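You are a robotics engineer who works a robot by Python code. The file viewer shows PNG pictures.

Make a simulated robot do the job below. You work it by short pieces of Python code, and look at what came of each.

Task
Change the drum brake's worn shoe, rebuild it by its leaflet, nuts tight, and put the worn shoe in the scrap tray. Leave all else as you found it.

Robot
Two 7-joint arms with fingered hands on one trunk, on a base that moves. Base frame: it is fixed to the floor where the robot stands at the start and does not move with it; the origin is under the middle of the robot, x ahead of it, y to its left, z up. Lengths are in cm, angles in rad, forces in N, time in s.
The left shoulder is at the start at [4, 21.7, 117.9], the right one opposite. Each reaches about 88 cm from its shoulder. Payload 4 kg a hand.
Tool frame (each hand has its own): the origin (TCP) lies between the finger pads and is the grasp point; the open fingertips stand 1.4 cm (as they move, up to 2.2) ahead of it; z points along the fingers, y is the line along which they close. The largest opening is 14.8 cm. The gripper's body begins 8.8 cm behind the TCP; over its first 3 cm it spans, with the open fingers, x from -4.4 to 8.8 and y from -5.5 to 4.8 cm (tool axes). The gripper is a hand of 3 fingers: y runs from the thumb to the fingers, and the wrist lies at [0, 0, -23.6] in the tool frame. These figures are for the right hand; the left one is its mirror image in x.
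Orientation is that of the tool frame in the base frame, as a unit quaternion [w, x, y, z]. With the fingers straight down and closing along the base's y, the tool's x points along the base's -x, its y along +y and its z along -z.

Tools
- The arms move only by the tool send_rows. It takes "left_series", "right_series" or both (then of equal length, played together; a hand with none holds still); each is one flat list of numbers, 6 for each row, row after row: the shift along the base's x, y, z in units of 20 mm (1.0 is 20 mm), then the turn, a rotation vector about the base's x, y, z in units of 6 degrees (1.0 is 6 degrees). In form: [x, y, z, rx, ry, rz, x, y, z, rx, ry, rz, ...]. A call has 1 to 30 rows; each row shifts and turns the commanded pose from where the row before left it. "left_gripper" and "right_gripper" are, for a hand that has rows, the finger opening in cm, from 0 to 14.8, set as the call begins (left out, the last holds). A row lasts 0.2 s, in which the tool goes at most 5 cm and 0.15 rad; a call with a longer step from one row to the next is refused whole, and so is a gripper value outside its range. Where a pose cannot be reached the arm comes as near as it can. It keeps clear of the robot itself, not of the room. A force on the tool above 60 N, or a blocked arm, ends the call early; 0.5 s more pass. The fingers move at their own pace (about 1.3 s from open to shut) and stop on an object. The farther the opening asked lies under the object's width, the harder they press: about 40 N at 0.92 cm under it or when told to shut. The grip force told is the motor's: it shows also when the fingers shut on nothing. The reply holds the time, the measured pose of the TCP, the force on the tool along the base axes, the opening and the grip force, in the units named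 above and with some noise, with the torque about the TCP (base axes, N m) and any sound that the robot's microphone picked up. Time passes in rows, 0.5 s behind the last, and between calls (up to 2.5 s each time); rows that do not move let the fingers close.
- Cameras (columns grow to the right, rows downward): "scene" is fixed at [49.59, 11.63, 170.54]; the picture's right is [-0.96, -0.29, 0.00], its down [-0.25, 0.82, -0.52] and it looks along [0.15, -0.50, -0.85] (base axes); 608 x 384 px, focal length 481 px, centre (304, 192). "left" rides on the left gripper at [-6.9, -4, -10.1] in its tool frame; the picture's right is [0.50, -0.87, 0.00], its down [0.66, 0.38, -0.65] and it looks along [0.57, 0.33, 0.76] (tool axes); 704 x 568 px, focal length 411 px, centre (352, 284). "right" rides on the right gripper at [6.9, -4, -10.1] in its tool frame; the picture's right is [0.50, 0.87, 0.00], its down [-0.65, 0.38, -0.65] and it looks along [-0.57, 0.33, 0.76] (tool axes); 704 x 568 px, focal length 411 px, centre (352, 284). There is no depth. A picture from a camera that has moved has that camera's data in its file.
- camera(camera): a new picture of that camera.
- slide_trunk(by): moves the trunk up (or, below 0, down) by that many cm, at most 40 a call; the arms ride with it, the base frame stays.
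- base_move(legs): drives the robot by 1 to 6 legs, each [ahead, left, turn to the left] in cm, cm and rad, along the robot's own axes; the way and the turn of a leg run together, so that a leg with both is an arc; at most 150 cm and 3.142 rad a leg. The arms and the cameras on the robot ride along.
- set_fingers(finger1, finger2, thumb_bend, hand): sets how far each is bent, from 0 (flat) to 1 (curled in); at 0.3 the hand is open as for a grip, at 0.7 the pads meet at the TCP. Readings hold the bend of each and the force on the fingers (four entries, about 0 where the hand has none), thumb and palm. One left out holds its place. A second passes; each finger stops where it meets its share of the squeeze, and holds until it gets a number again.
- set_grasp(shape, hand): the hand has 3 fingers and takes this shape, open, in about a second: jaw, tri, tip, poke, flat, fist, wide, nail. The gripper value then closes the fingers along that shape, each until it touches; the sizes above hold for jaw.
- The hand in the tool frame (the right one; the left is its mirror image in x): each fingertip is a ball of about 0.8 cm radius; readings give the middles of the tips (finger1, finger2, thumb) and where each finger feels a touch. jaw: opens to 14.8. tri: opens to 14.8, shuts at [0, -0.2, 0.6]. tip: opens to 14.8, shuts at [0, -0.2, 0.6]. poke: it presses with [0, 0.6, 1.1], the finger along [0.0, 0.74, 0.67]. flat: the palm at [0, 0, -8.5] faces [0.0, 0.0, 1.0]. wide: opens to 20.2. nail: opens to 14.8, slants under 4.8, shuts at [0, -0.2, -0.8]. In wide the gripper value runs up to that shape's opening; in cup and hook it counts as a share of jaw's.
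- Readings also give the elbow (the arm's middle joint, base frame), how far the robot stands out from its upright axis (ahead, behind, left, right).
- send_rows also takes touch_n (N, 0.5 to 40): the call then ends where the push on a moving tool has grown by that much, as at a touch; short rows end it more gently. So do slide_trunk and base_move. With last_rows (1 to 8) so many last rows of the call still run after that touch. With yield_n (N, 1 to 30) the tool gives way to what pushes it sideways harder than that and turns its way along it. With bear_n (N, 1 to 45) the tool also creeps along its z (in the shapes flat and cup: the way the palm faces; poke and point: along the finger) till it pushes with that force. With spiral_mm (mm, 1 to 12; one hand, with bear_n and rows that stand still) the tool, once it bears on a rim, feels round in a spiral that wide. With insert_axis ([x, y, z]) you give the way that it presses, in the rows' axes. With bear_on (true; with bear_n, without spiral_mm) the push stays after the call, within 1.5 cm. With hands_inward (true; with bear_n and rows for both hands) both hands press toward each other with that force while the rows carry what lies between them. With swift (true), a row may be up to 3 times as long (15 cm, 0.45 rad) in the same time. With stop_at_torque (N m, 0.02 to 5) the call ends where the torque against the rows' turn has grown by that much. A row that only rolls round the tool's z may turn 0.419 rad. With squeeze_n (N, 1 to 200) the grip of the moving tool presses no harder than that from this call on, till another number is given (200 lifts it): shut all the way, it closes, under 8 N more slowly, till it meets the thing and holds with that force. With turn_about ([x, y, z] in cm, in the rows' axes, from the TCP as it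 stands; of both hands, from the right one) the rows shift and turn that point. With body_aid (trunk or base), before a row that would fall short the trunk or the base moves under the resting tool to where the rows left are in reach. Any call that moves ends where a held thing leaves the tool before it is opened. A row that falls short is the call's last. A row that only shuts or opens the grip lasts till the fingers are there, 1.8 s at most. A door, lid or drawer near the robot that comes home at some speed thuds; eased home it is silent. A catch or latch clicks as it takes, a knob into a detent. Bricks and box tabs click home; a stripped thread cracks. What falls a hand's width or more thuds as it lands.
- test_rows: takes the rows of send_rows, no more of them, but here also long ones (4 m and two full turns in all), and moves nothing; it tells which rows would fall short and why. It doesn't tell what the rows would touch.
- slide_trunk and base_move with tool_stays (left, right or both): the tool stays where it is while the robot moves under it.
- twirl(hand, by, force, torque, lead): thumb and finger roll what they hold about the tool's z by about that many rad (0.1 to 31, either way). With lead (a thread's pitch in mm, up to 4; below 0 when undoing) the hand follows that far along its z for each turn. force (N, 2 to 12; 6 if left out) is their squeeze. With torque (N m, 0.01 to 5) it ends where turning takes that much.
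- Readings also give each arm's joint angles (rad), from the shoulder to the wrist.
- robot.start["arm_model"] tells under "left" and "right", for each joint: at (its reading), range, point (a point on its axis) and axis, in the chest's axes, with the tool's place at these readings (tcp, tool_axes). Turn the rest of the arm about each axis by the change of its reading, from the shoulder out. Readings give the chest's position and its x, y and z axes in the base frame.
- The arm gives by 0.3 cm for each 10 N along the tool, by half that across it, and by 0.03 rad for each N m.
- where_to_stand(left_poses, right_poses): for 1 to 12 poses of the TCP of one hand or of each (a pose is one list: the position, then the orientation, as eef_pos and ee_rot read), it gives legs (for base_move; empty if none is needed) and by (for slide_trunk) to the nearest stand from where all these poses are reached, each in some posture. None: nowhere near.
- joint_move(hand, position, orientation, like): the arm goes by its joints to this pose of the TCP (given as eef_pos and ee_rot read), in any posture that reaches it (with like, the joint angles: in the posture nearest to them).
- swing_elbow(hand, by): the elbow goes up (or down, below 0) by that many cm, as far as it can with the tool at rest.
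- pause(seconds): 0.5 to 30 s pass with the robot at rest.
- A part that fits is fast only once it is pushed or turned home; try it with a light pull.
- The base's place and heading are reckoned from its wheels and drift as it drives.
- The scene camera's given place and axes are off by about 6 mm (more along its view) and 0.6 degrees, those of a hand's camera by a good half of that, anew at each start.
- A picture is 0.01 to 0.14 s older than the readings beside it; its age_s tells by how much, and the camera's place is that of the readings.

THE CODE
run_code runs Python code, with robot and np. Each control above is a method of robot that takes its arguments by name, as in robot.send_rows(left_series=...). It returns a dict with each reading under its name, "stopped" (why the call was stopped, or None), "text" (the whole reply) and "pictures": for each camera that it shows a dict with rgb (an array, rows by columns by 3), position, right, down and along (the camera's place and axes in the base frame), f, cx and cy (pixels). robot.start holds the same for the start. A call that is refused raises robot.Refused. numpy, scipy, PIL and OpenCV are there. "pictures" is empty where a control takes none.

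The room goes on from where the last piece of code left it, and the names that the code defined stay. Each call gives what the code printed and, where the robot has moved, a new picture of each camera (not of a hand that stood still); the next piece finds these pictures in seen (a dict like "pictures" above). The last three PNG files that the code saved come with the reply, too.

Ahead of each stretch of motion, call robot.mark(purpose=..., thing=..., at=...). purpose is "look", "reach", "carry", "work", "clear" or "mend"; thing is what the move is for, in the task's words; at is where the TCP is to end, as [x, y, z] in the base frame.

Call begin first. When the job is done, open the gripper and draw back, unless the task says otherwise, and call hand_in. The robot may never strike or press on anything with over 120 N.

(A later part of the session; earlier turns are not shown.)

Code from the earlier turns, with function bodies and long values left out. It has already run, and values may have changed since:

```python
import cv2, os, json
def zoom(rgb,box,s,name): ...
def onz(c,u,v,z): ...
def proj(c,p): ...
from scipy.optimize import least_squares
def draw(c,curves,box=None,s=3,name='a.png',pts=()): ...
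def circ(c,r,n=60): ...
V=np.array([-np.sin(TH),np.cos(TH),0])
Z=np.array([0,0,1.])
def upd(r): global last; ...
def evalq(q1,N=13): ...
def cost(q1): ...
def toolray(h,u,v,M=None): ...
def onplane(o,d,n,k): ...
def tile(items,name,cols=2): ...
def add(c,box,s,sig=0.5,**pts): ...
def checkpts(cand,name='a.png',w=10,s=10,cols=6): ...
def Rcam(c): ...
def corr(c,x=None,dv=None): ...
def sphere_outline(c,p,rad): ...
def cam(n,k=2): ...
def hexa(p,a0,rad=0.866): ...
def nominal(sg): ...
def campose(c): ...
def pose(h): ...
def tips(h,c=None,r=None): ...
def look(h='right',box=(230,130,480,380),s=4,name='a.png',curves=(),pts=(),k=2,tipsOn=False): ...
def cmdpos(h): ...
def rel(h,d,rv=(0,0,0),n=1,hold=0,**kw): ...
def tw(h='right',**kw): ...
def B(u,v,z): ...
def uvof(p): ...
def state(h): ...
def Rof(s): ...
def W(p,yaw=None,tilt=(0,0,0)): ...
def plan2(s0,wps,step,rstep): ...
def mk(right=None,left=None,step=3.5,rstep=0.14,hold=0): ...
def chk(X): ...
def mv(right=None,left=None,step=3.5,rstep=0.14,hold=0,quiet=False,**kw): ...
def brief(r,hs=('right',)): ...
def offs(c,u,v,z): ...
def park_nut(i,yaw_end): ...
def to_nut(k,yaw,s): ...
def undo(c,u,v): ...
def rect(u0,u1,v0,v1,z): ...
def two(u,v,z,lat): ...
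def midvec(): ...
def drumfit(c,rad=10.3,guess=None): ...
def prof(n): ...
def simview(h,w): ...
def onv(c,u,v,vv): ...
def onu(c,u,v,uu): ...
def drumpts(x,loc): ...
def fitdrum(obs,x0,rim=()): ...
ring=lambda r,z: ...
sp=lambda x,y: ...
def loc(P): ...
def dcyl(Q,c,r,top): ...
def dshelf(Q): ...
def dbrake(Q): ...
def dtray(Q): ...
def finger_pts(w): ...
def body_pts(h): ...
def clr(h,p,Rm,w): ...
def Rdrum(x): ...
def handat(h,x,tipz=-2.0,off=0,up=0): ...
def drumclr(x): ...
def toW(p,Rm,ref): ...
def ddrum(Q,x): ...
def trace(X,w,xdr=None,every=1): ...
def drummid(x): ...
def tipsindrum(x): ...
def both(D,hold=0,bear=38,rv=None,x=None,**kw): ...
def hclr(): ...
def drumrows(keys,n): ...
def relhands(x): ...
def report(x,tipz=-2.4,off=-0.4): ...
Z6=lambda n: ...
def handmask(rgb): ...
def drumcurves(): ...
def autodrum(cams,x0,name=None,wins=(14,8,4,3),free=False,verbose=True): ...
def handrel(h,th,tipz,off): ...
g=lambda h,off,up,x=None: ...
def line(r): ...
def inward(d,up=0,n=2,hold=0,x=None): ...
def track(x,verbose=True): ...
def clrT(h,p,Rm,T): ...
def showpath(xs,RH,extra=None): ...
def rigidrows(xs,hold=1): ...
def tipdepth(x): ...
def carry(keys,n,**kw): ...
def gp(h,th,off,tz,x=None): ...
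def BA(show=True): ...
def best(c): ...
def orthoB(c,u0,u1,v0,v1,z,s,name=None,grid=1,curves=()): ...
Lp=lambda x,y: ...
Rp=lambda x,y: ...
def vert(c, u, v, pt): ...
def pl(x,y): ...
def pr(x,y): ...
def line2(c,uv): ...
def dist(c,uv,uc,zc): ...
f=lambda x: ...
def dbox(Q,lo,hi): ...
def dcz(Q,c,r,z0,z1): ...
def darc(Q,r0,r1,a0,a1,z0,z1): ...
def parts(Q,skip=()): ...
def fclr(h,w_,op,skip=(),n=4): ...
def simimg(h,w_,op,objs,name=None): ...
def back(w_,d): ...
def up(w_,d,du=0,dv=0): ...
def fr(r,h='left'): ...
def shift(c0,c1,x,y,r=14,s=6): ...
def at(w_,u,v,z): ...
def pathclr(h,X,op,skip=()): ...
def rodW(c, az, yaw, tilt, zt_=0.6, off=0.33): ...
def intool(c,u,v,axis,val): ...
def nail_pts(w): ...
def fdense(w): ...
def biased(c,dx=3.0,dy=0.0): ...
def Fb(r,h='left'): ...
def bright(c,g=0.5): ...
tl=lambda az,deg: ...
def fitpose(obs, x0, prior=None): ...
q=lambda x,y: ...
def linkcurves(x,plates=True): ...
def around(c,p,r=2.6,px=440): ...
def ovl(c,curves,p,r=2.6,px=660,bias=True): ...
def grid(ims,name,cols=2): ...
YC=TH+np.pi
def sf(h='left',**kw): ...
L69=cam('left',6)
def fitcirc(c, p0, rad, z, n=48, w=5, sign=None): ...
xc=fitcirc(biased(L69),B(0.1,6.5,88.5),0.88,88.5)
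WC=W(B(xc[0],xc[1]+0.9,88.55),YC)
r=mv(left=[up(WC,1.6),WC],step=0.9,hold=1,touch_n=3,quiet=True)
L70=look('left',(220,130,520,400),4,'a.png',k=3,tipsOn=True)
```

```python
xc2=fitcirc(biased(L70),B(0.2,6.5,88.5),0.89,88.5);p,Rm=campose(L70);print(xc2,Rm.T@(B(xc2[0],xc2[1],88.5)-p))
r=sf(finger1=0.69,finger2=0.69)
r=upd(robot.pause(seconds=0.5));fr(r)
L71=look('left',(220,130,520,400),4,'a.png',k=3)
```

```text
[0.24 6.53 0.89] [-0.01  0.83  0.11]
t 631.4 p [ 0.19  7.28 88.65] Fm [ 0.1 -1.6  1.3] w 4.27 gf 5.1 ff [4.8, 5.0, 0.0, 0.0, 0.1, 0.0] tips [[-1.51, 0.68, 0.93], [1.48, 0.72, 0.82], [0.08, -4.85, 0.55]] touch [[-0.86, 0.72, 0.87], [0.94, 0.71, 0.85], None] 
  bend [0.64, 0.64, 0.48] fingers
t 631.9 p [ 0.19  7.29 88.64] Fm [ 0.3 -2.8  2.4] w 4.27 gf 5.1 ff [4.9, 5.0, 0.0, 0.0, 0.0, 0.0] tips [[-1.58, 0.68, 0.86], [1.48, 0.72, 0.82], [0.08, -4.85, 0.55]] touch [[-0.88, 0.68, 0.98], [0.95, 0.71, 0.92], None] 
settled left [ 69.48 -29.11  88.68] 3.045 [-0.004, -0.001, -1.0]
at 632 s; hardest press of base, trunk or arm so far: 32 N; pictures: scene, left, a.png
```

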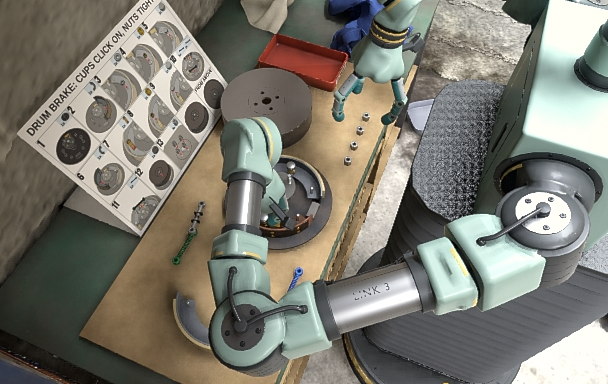

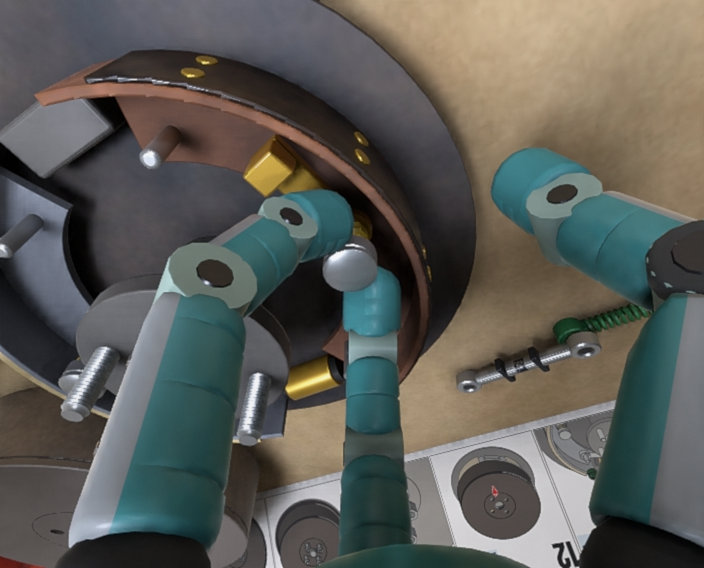

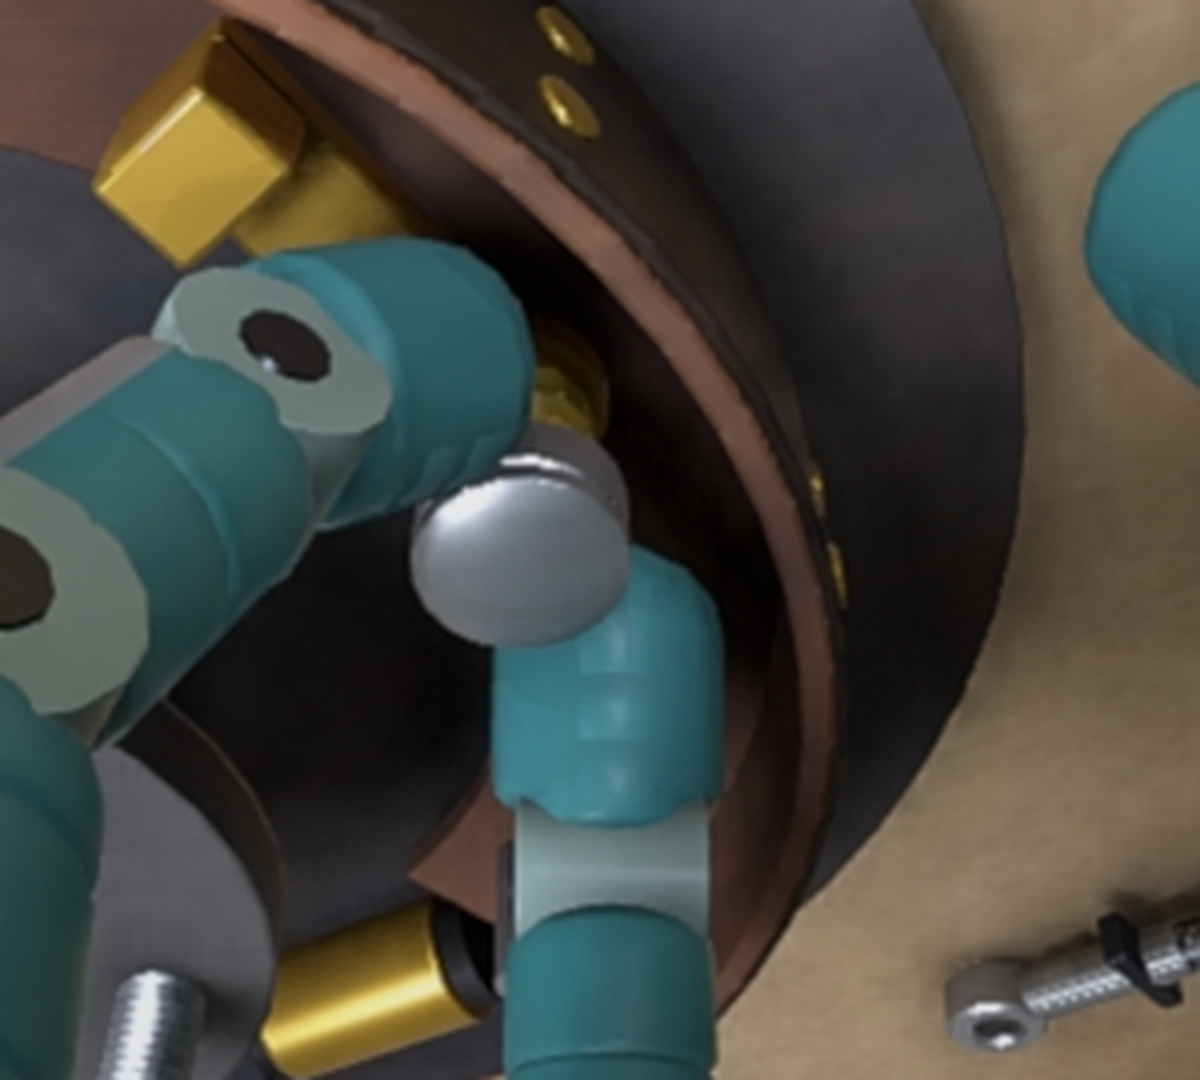

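```python
robot.mark(purpose='work',thing='left hold-down cup',at=up(WC,1.2)[:3].tolist())
LL=[]
r=rel('left',-0.2*V+0.35*Z,n=1,hold=2,quiet=True);fr(r);LL.append(cam('left',2))
for i in range(2):
    r=rel('left',0.3*Z,n=1,hold=2,quiet=True);fr(r);LL.append(cam('left',2))
    print([l for l in r['text'].split('\n') if l.split(':')[0] not in robot.start and 'touch' not in l])
    if r['stopped']: break
tile([(c,(280,180,440,340),4) for c in [L71]+LL],'a.png')
```

```text
t 632.7 p [ 0.26  7.27 88.9 ] Fm [ 1.  -1.9 -0.6] w 4.27 gf 4.6 ff [4.0, 5.1, 0.0, 0.1, 0.0, 0.1] tips [[-1.36, 0.8, 0.83], [1.49, 0.65, 0.96], [0.08, -4.85, 0.55]] touch [[-0.85, 0.68, 0.91], [0.99, 0.75, 1.04], None] 
t 633.4 p [ 0.2   7.06 88.99] Fm [ 0.3 -0.8 -4.4] w 4.27 gf 4.2 ff [3.9, 4.1, 0.0, 0.1, 0.0, 0.0] tips [[-1.5, 0.71, 0.89], [1.49, 0.65, 0.96], [0.08, -4.85, 0.55]] touch [[-0.85, 0.57, 0.93], [0.91, 0.75, 1.04], None] 
['left_mean force: [0.19, -0.87, -4.36]', 'right_mean force: [0.2, -0.21, 0.0]', "left joints allow a turn about the tool's z of: [5.411, -1.222]", 'hardest press of base, trunk or arm so far: 32 N', 'stops so far: 1, the hardest at 89 N']
t 634.1 p [ 0.28  7.19 89.34] Fm [ 0.4 -0.7 -4.2] w 4.27 gf 4.0 ff [3.6, 3.8, 0.0, 0.0, 0.1, 0.0] tips [[-1.5, 0.71, 0.89], [1.49, 0.65, 0.96], [0.08, -4.85, 0.55]] touch [[-0.82, 0.62, 0.88], [0.86, 0.74, 0.99], None] 
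['left_mean force: [0.36, -0.78, -4.19]', 'right_mean force: [0.17, 0.13, -0.47]', "left joints allow a turn about the tool's z of: [5.411, -1.222]", 'hardest press of base, trunk or arm so far: 32 N', 'stops so far: 1, the hardest at 89 N']
at 634 s; hardest press of base, trunk or arm so far: 32 N; pictures: scene, left, a.png
```

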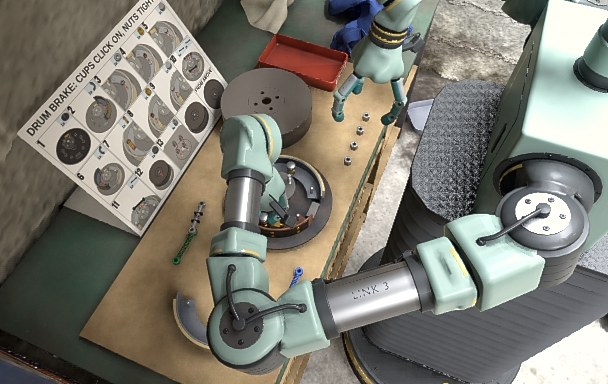

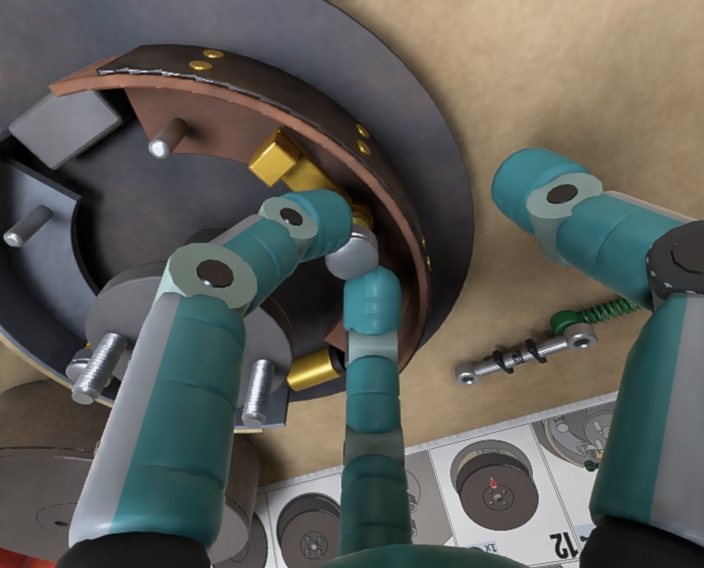

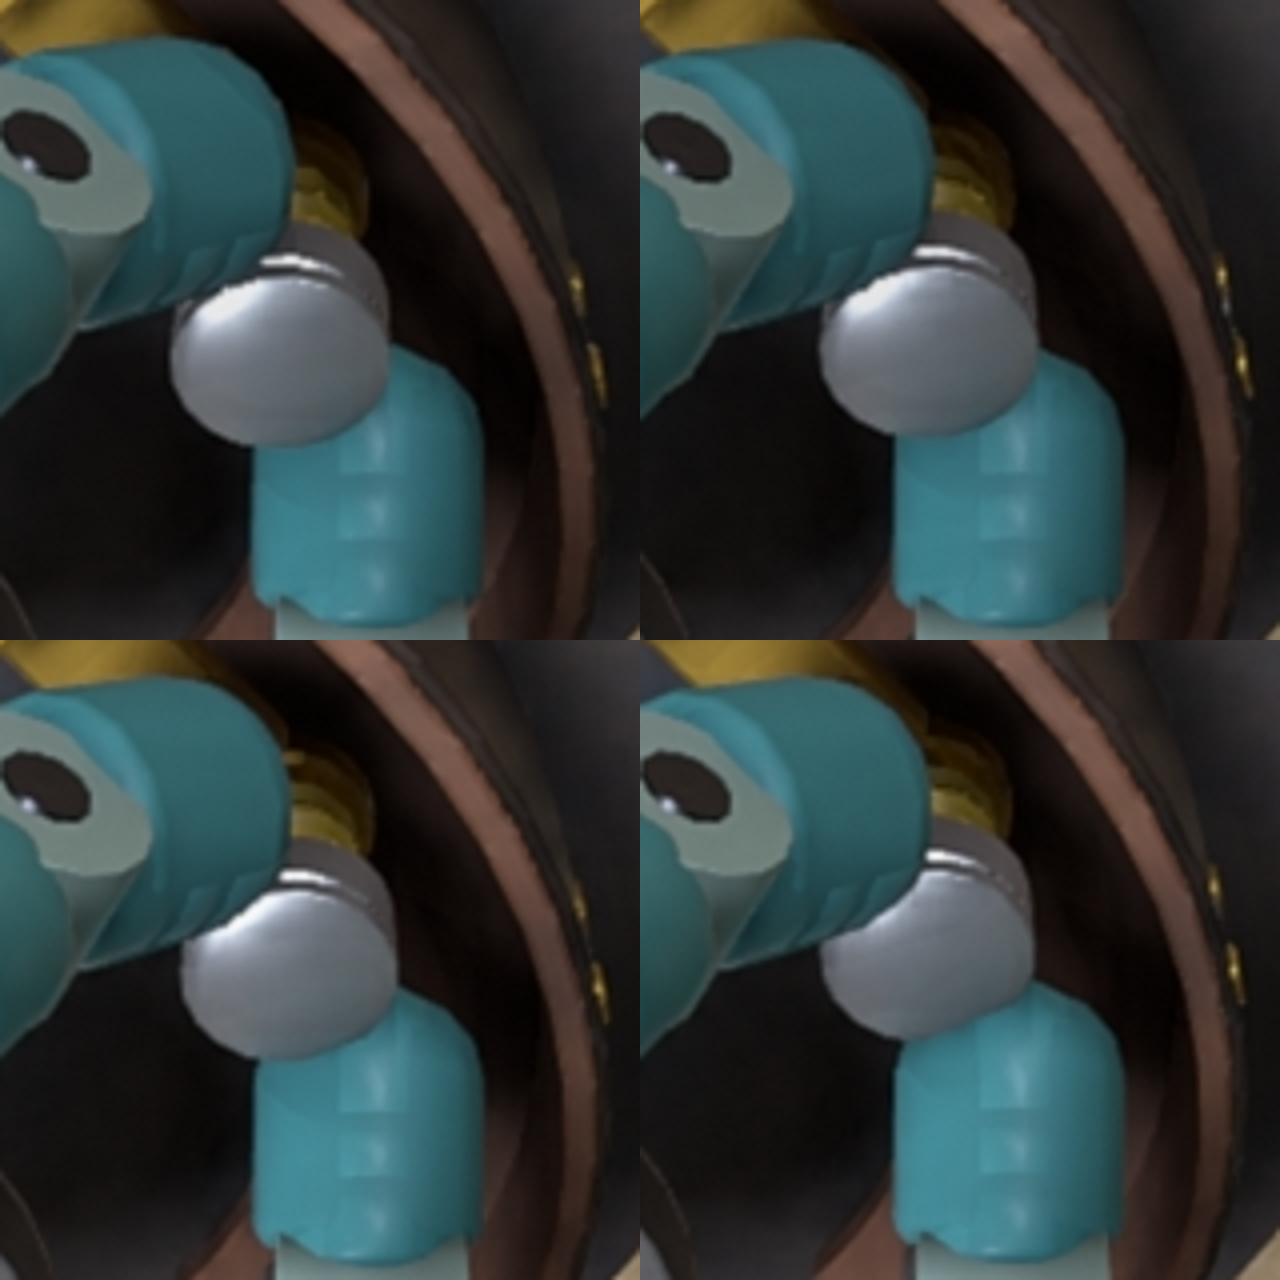

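```python
WC=W(B(0.22,7.15,88.62),YC)
robot.mark(purpose='mend',thing='left hold-down cup',at=WC[:3].tolist())
r=sf(finger1=0.63,finger2=0.63)
r=mv(left=[WC],step=0.5,hold=1,touch_n=4,squeeze_n=45,quiet=True);fr(r)
r=sf(finger1=0.78,finger2=0.78)
r=upd(robot.pause(seconds=0.5));fr(r)
L72=look('left',(220,130,520,400),4,'a.png',k=3)
```

```text
t 635.2 p [ 0.08  7.15 89.55] Fm [-0.1 -0.2 -1.1] w 4.73 gf 0.0 ff [0.0, 0.1, 0.0, 0.0, 0.0, 0.0] tips [[-1.79, 1.05, 0.63], [1.77, 0.97, 0.66], [0.08, -4.85, 0.55]] touch None 
  bend [0.63, 0.63, 0.48] fingers
t 636.2 p [ 0.21  7.21 88.73] Fm [0.3 0.4 0.4] w 4.74 gf 0.1 ff [0.0, 0.0, 0.0, 0.0, 0.0, 0.0] tips [[-1.82, 1.08, 0.61], [1.84, 1.12, 0.6], [0.08, -4.85, 0.55]] touch None 
t 637.0 p [ 0.24  6.87 88.67] Fm [ 0.  -3.6 -0. ] w 4.08 gf 13.9 ff [14.1, 14.3, 0.0, 0.0, 0.0, 0.0] tips [[-1.22, 0.46, 0.49], [1.44, 0.5, 0.47], [0.08, -4.85, 0.55]] touch [[-0.86, 0.34, 0.43], [0.84, 0.27, 0.41], None] 
  bend [0.67, 0.67, 0.48] fingers
t 637.5 p [ 0.24  6.87 88.67] Fm [ 0.3 -7.7 -0.1] w 4.08 gf 14.7 ff [14.2, 14.7, 0.1, 0.1, 0.0, 0.1] tips [[-1.22, 0.46, 0.49], [1.44, 0.5, 0.47], [0.08, -4.85, 0.55]] touch [[-0.93, 0.35, 0.33], [0.88, 0.35, 0.36], None] 
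settled left [ 69.46 -29.73  88.34] 3.043 [0.005, -0.007, -1.0]
at 638 s; hardest press of base, trunk or arm so far: 32 N; pictures: scene, left, a.png
```

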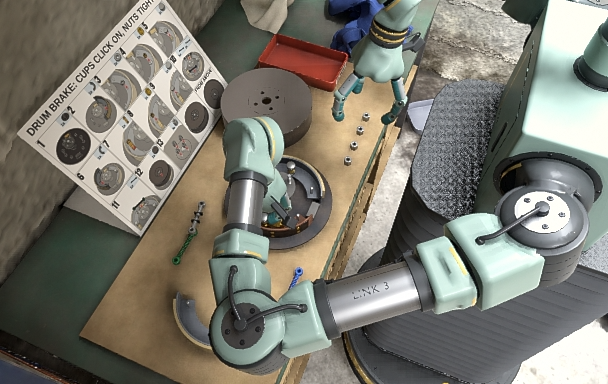

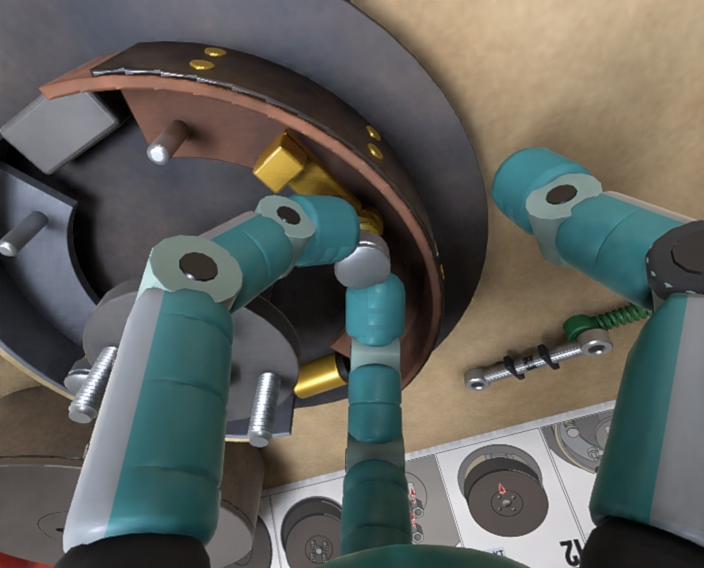

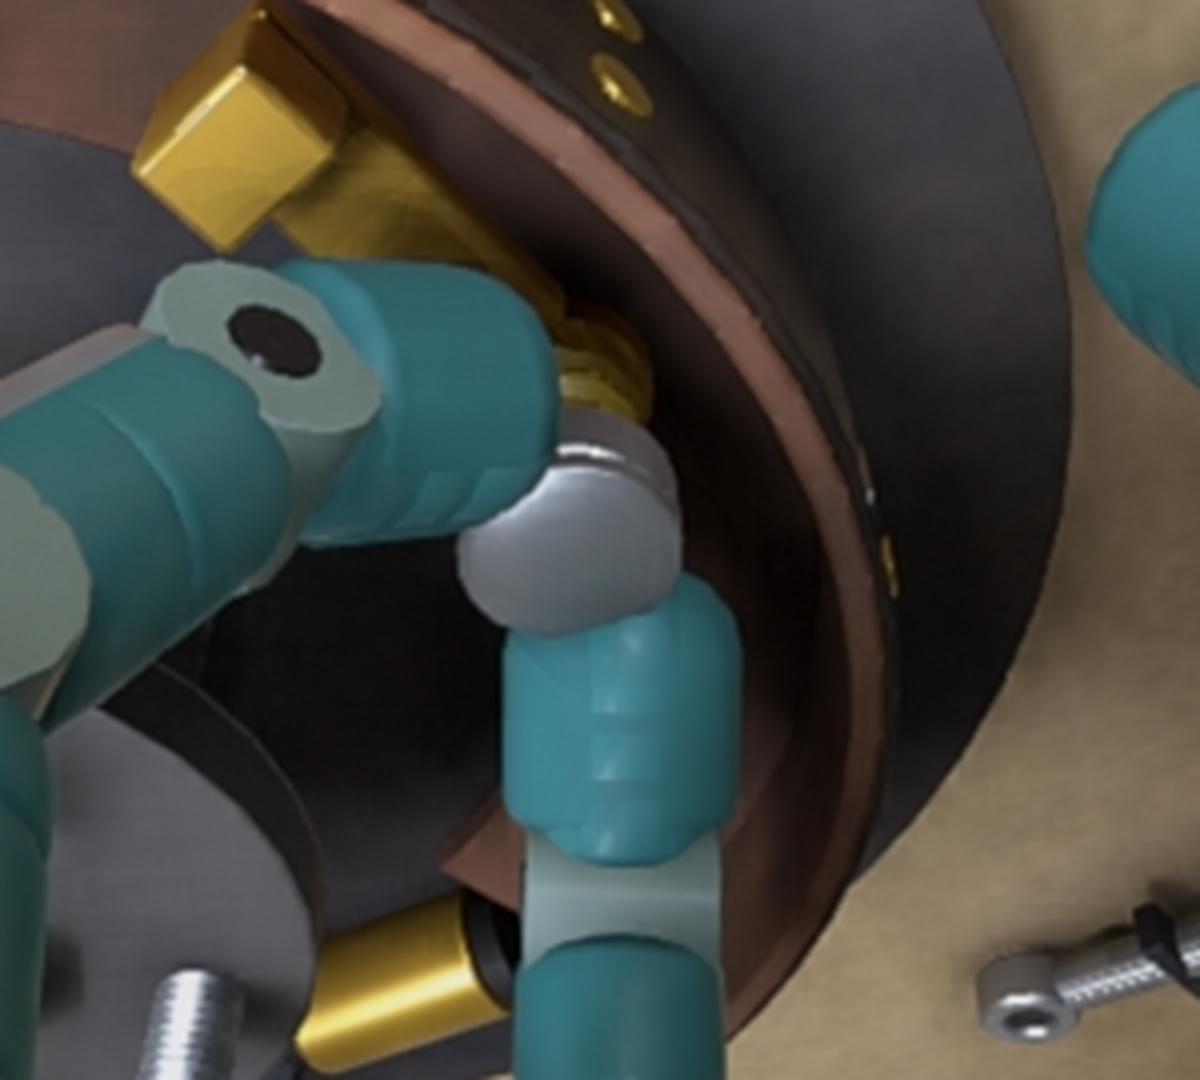

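```python
robot.mark(purpose='work',thing='left hold-down cup',at=up(WC,1.2,0,-0.5)[:3].tolist())
r=rel('left',-0.5*V-0.15*Z,n=2,hold=2,quiet=True);fr(r);LL=[cam('left',2)]
for i in range(3):
    F=Fb(r);dv=np.clip(F[1]*0.06,-0.2,0.2) if abs(F[1])>1 else 0
    r=rel('left',dv*V+0.3*Z,n=1,hold=2,quiet=True);fr(r);LL.append(cam('left',2))
    ex=[l for l in r['text'].split('\n') if l.split(':')[0] not in robot.start and not any(k in l for k in ('touch','mean force','joints allow','hardest'))];print(ex)
    if r['stopped'] or ex: break
tile([(c,(280,180,440,340),4) for c in LL],'a.png')
```

```text
t 638.4 p [ 0.26  6.53 88.38] Fm [-0.2 -3.5 -0. ] w 3.84 gf 14.7 ff [14.2, 14.2, 0.1, 0.1, 0.0, 0.0] tips [[-1.35, 0.19, 0.37], [1.34, 0.2, 0.31], [0.08, -4.85, 0.55]] touch [[-0.86, 0.03, 0.3], [0.93, 0.1, 0.4], None] 
t 639.7 p [ 0.17  6.29 88.97] Fm [-0.  -1.  -0.7] w 3.36 gf 0.1 ff [0.0, 0.0, 0.0, 0.0, 0.1, 0.2] tips [[-0.5, -0.1, -0.1], [0.5, -0.12, -0.18], [0.08, -4.85, 0.55]] touch None stopped in row 3 (left hand): the held thing left the tool; the commanded pose is now the measured one heard: pop
['heard: pop', 'stopped in row 3 (left hand): the held thing left the tool; the commanded pose is now the measured one']
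at 640 s; hardest press of base, trunk or arm so far: 32 N; pictures: scene, left, a.png
```

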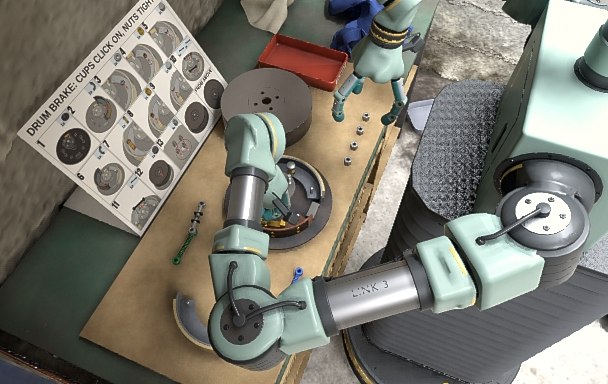

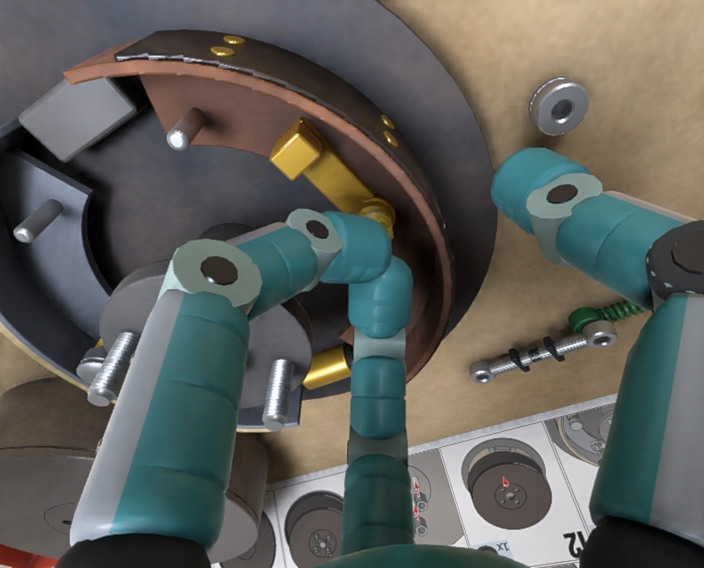

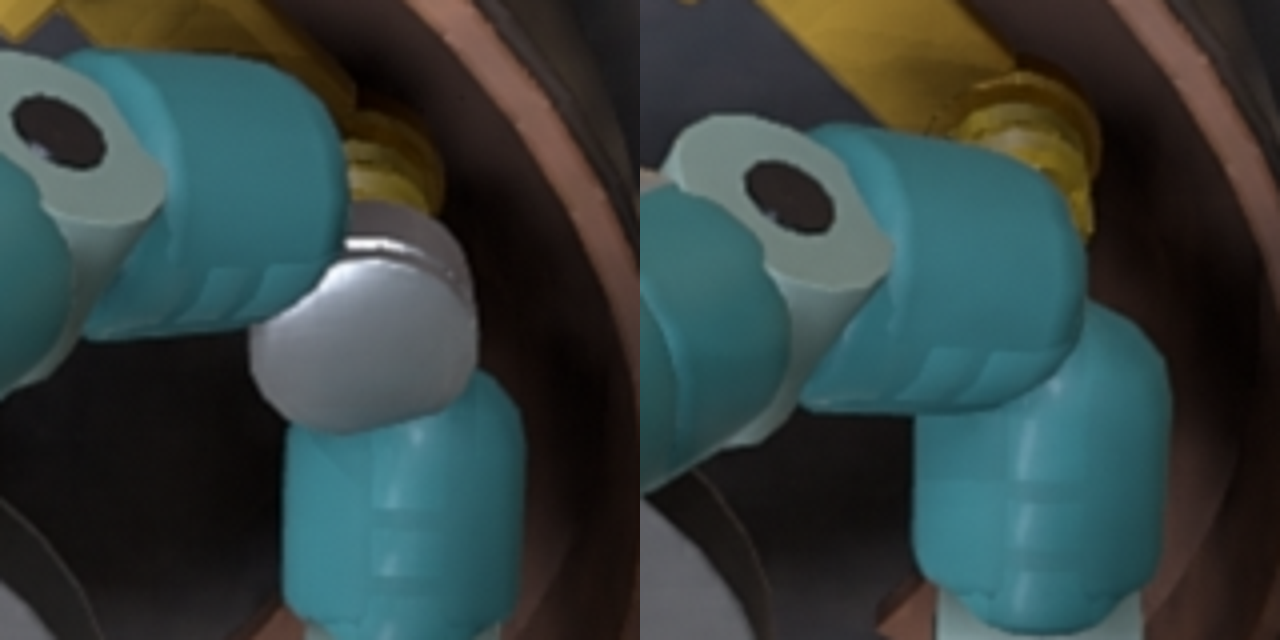

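```python
r=upd(robot.pause(seconds=0.5));fr(r)
L73=cam('left',6);R73=cam('right',6)
zoom(L73['rgb'],(500,50,620,170),8,'a.png')
zoom(R73['rgb'],(235,195,455,400),5,'b.png')
print(uvof(onz(biased(L73),562,108,84.2)))
```

```text
t 640.2 p [ 0.17  6.29 88.97] Fm [-0.5 -0.4  0.9] w 3.36 gf 0.0 ff [0.1, 0.0, 0.1, 0.0, 0.0, 0.1] tips [[-0.5, -0.1, -0.1], [0.5, -0.12, -0.18], [0.08, -4.85, 0.55]] touch None 
[ 0.75 13.81 84.2 ]
at 640 s; hardest press of base, trunk or arm so far: 32 N; pictures: scene, a.png, b.png
```

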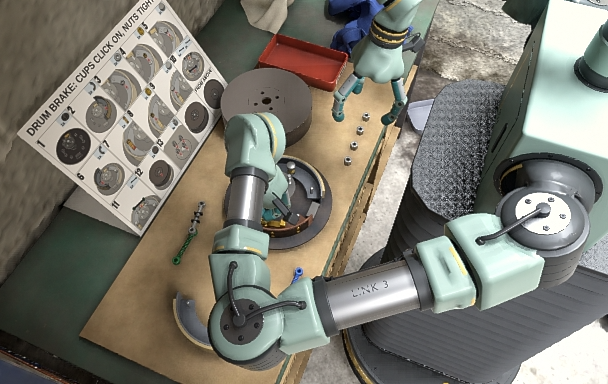

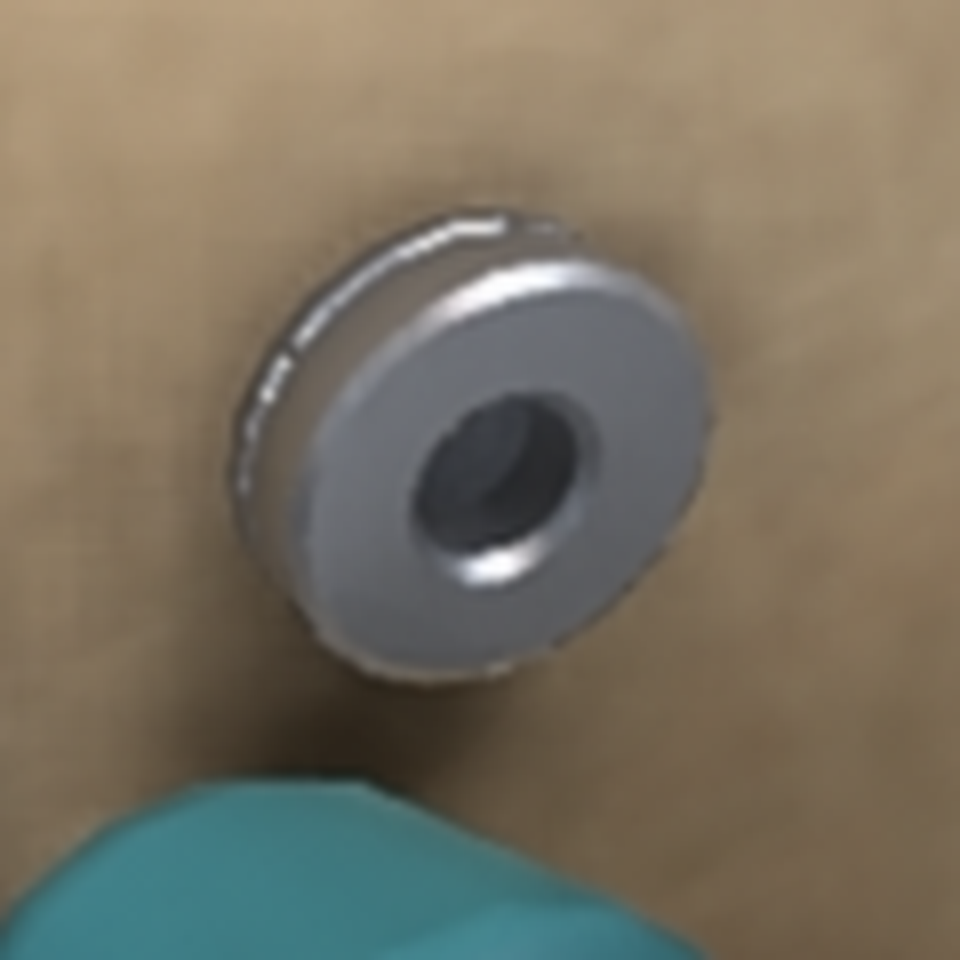

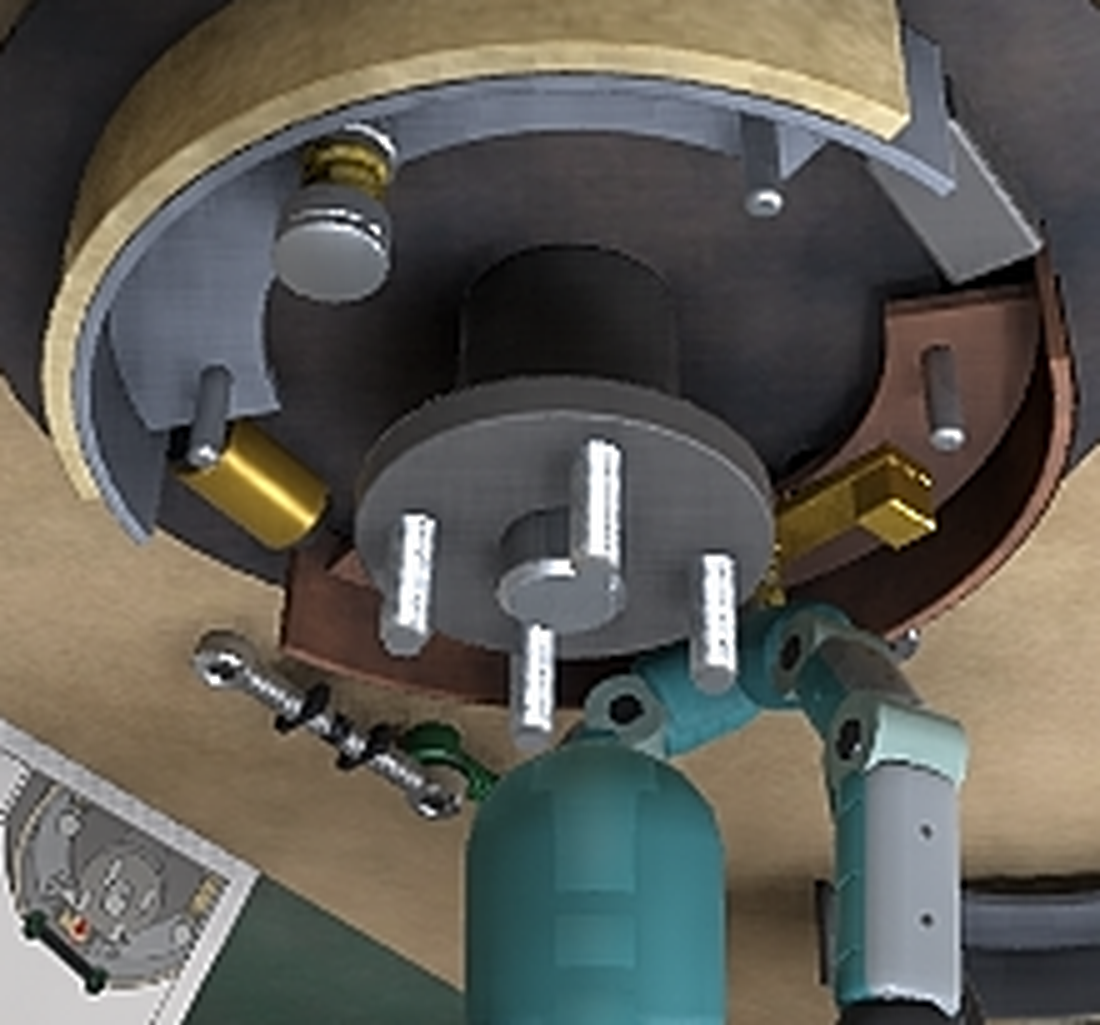

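```python
CUP=onz(biased(L73),500+508/8,50+478/8,84.2)
WY=W(B(0.22,7.22,87.8),YC)
robot.mark(purpose='reach',thing='yellow hold-down spring',at=WY[:3].tolist())
r=mv(left=[up(WY,2.0)],step=0.7,quiet=True,squeeze_n=10);fr(r)
r=sf(finger1=0.632,finger2=0.632)
L74=cam('left',6)
cvs=[circ(B(0.22,6.5,87.5),0.7),circ(B(0.22,6.5,88.25),0.25),circ(B(0.22,6.5,86.3),0.88)]
draw(biased(bright(L74,0.7)),cvs,(290,160,420,290),9,'a.png')
```

```text
t 641.1 p [ 0.11  7.21 89.82] Fm [ 0.4 -0.4 -0.5] w 3.33 gf 0.1 ff [0.1, 0.0, 0.0, 0.0, 0.1, 0.1] tips [[-0.5, -0.1, -0.1], [0.5, -0.12, -0.18], [0.08, -4.85, 0.55]] touch None 
t 642.3 p [ 0.1   7.24 89.83] Fm [ 0.2 -0.4  0.1] w 4.67 gf 0.0 ff [0.0, 0.0, 0.0, 0.0, 0.0, 0.0] tips [[-1.69, 1.01, 0.58], [1.75, 1.01, 0.55], [0.08, -4.85, 0.55]] touch None 
  bend [0.64, 0.64, 0.48] fingers
at 642 s; hardest press of base, trunk or arm so far: 32 N; pictures: scene, left, a.png
```

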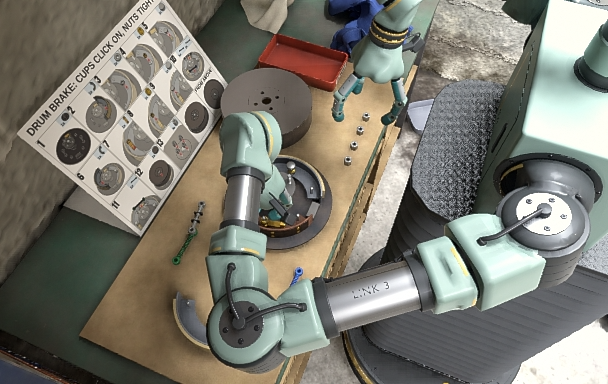

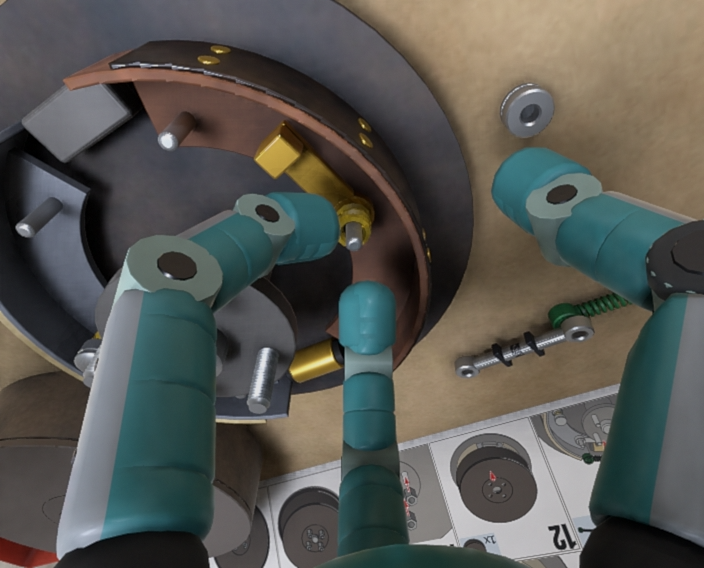

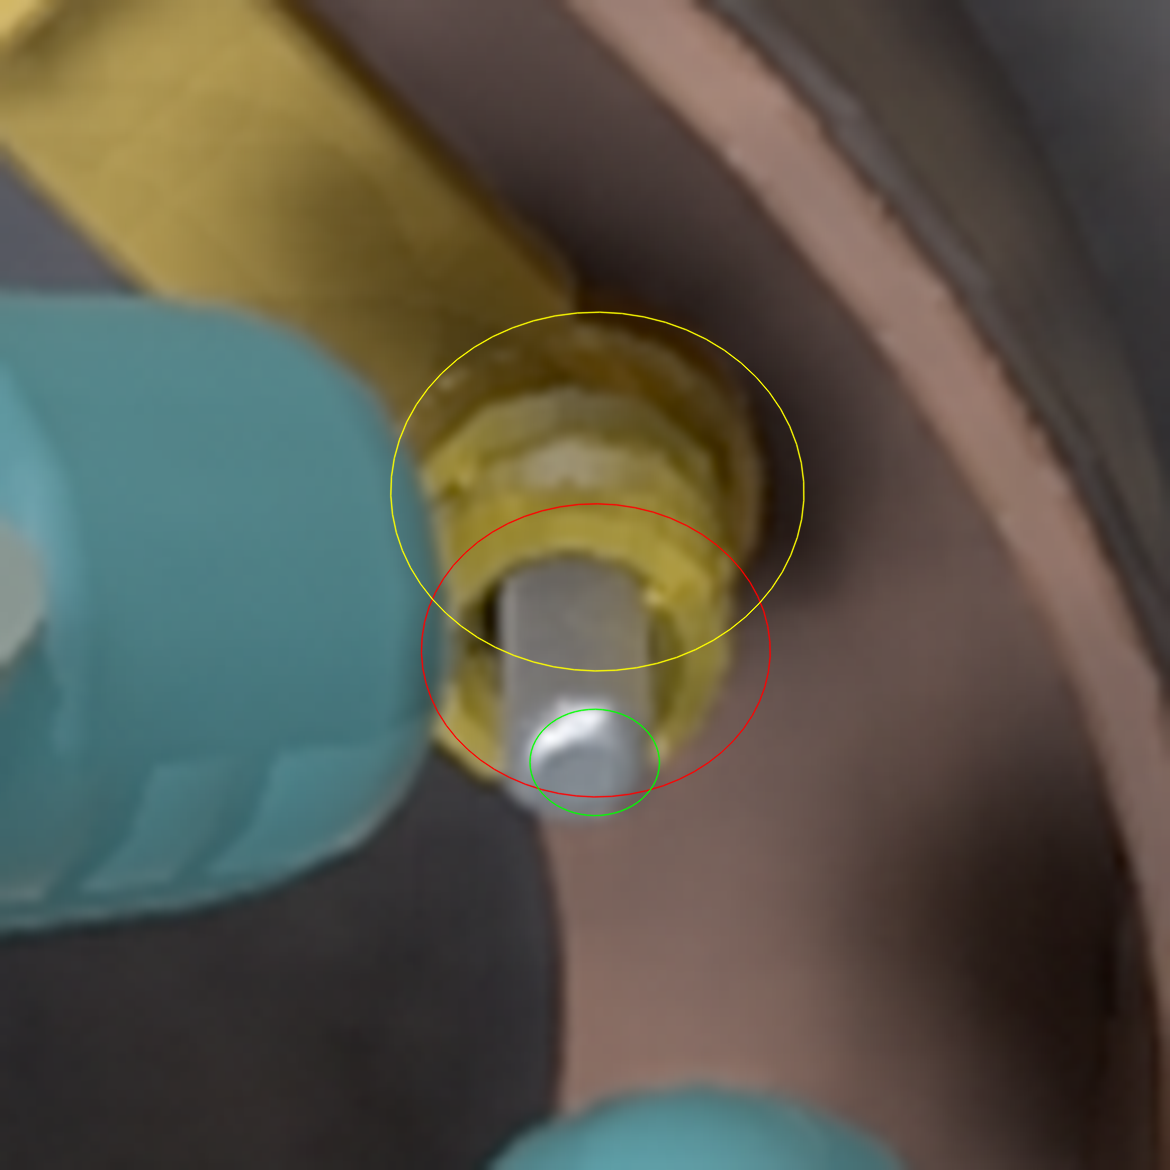

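```python
WY=W(B(0.2,7.13,87.6),YC)
r=mv(left=[up(WY,0.7),WY],step=0.6,hold=1,touch_n=2.5,quiet=True);fr(r);print(uvof(state('left')[:3]))
if r['stopped']: r=rel('left',0.08*Z,quiet=True)
r=sf(finger1=0.688,finger2=0.688)
r=upd(robot.pause(seconds=0.5));fr(r)
L75=look('left',(280,180,440,340),7,'a.png',k=3)
```

```text
t 645.0 p [ 0.28  7.06 87.8 ] Fm [0.  0.9 1.3] w 4.75 gf 0.2 ff [1.1, 0.0, 0.1, 0.0, 0.0, 0.0] tips [[-1.79, 1.0, 0.67], [1.86, 0.97, 0.57], [0.08, -4.85, 0.55]] touch [[-1.66, 1.11, 1.54], None, None] stopped in row 7 (left hand): the force on the tool changed by as much as was asked; the commanded pose now lies on the row's line, as far along as the tool got
[ 0.2   7.05 87.8 ]
t 647.4 p [ 0.27  6.99 88.03] Fm [-0.3 -0.4  0.6] w 4.29 gf 2.3 ff [2.2, 2.5, 0.0, 0.0, 0.0, 0.1] tips [[-1.39, 0.68, 0.74], [1.14, 0.59, 0.72], [0.08, -4.85, 0.55]] touch [[-0.8, 0.52, 0.69], [0.57, 0.39, 0.67], None] 
  bend [0.65, 0.67, 0.48] fingers
t 647.9 p [ 0.27  6.99 88.02] Fm [ 0.6 -1.1  1.2] w 4.31 gf 4.1 ff [3.7, 3.9, 0.0, 0.0, 0.1, 0.0] tips [[-1.32, 0.73, 0.72], [1.11, 0.63, 0.76], [0.08, -4.85, 0.55]] touch [[-0.76, 0.46, 0.8], [0.62, 0.42, 0.62], None] 
settled left [ 69.64 -29.47  87.97] 3.048 [-0.006, -0.0, -1.0]
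at 648 s; hardest press of base, trunk or arm so far: 32 N; pictures: scene, left, a.png
```

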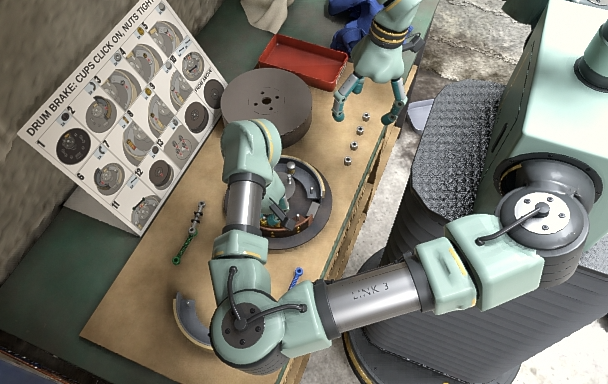

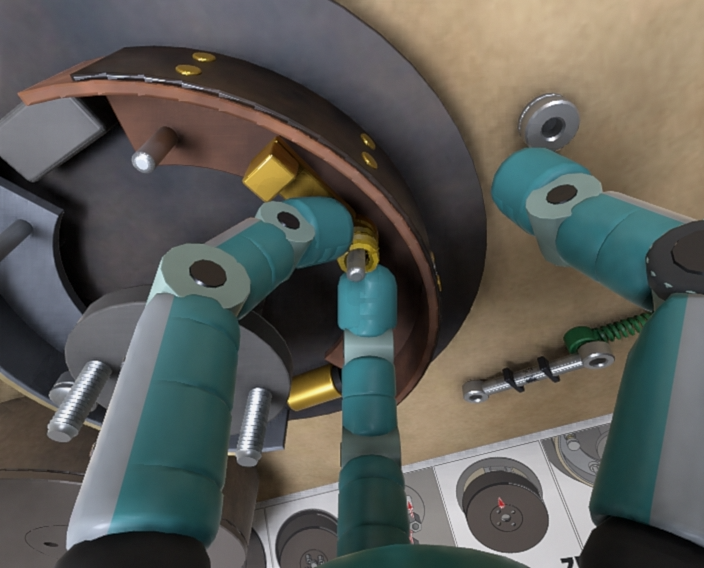

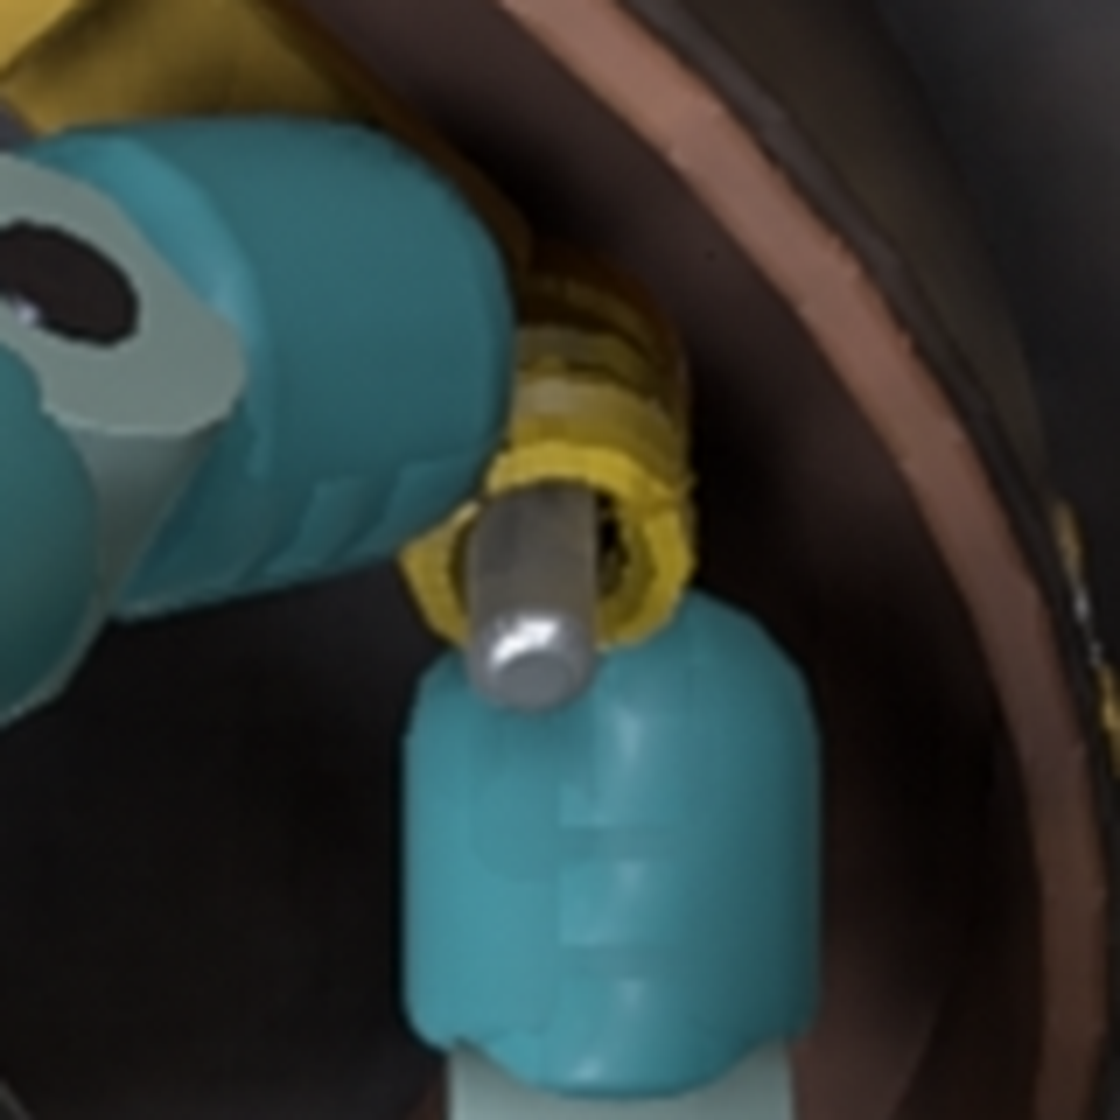

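```python
p,Rm=campose(L75);print(Rm.T@(onz(biased(L75),280+548/7,180+545/7,87.5)-p))
robot.mark(purpose='work',thing='yellow hold-down spring',at=up(WY,2.4)[:3].tolist())
r=rel('left',-0.12*V+0.5*Z,n=2,hold=2,quiet=True);fr(r);LL=[cam('left',2)]
if not r['stopped']:
    r=rel('left',1.0*Z,n=3,hold=2,quiet=True);fr(r);LL.append(cam('left',2))
tile([(c,(290,190,430,330),4.6) for c in LL],'a.png')
```

```text
[-0.2   0.28  0.47]
t 648.8 p [ 0.31  6.85 88.44] Fm [-0.1  0.4  0.5] w 4.29 gf 3.0 ff [3.0, 3.0, 0.0, 0.1, 0.1, 0.0] tips [[-1.32, 0.73, 0.72], [1.08, 0.59, 0.67], [0.08, -4.85, 0.55]] touch [[-0.73, 0.46, 0.7], [0.56, 0.38, 0.68], None] 
t 649.9 p [ 0.22  7.09 89.16] Fm [ 0.3 -0.4 -0.1] w 4.29 gf 3.6 ff [3.0, 3.2, 0.0, 0.0, 0.0, 0.1] tips [[-1.32, 0.73, 0.72], [1.08, 0.59, 0.67], [0.08, -4.85, 0.55]] touch [[-0.72, 0.57, 0.69], [0.48, 0.36, 0.7], None]
at 650 s; hardest press of base, trunk or arm so far: 32 N; pictures: scene, left, a.png
```

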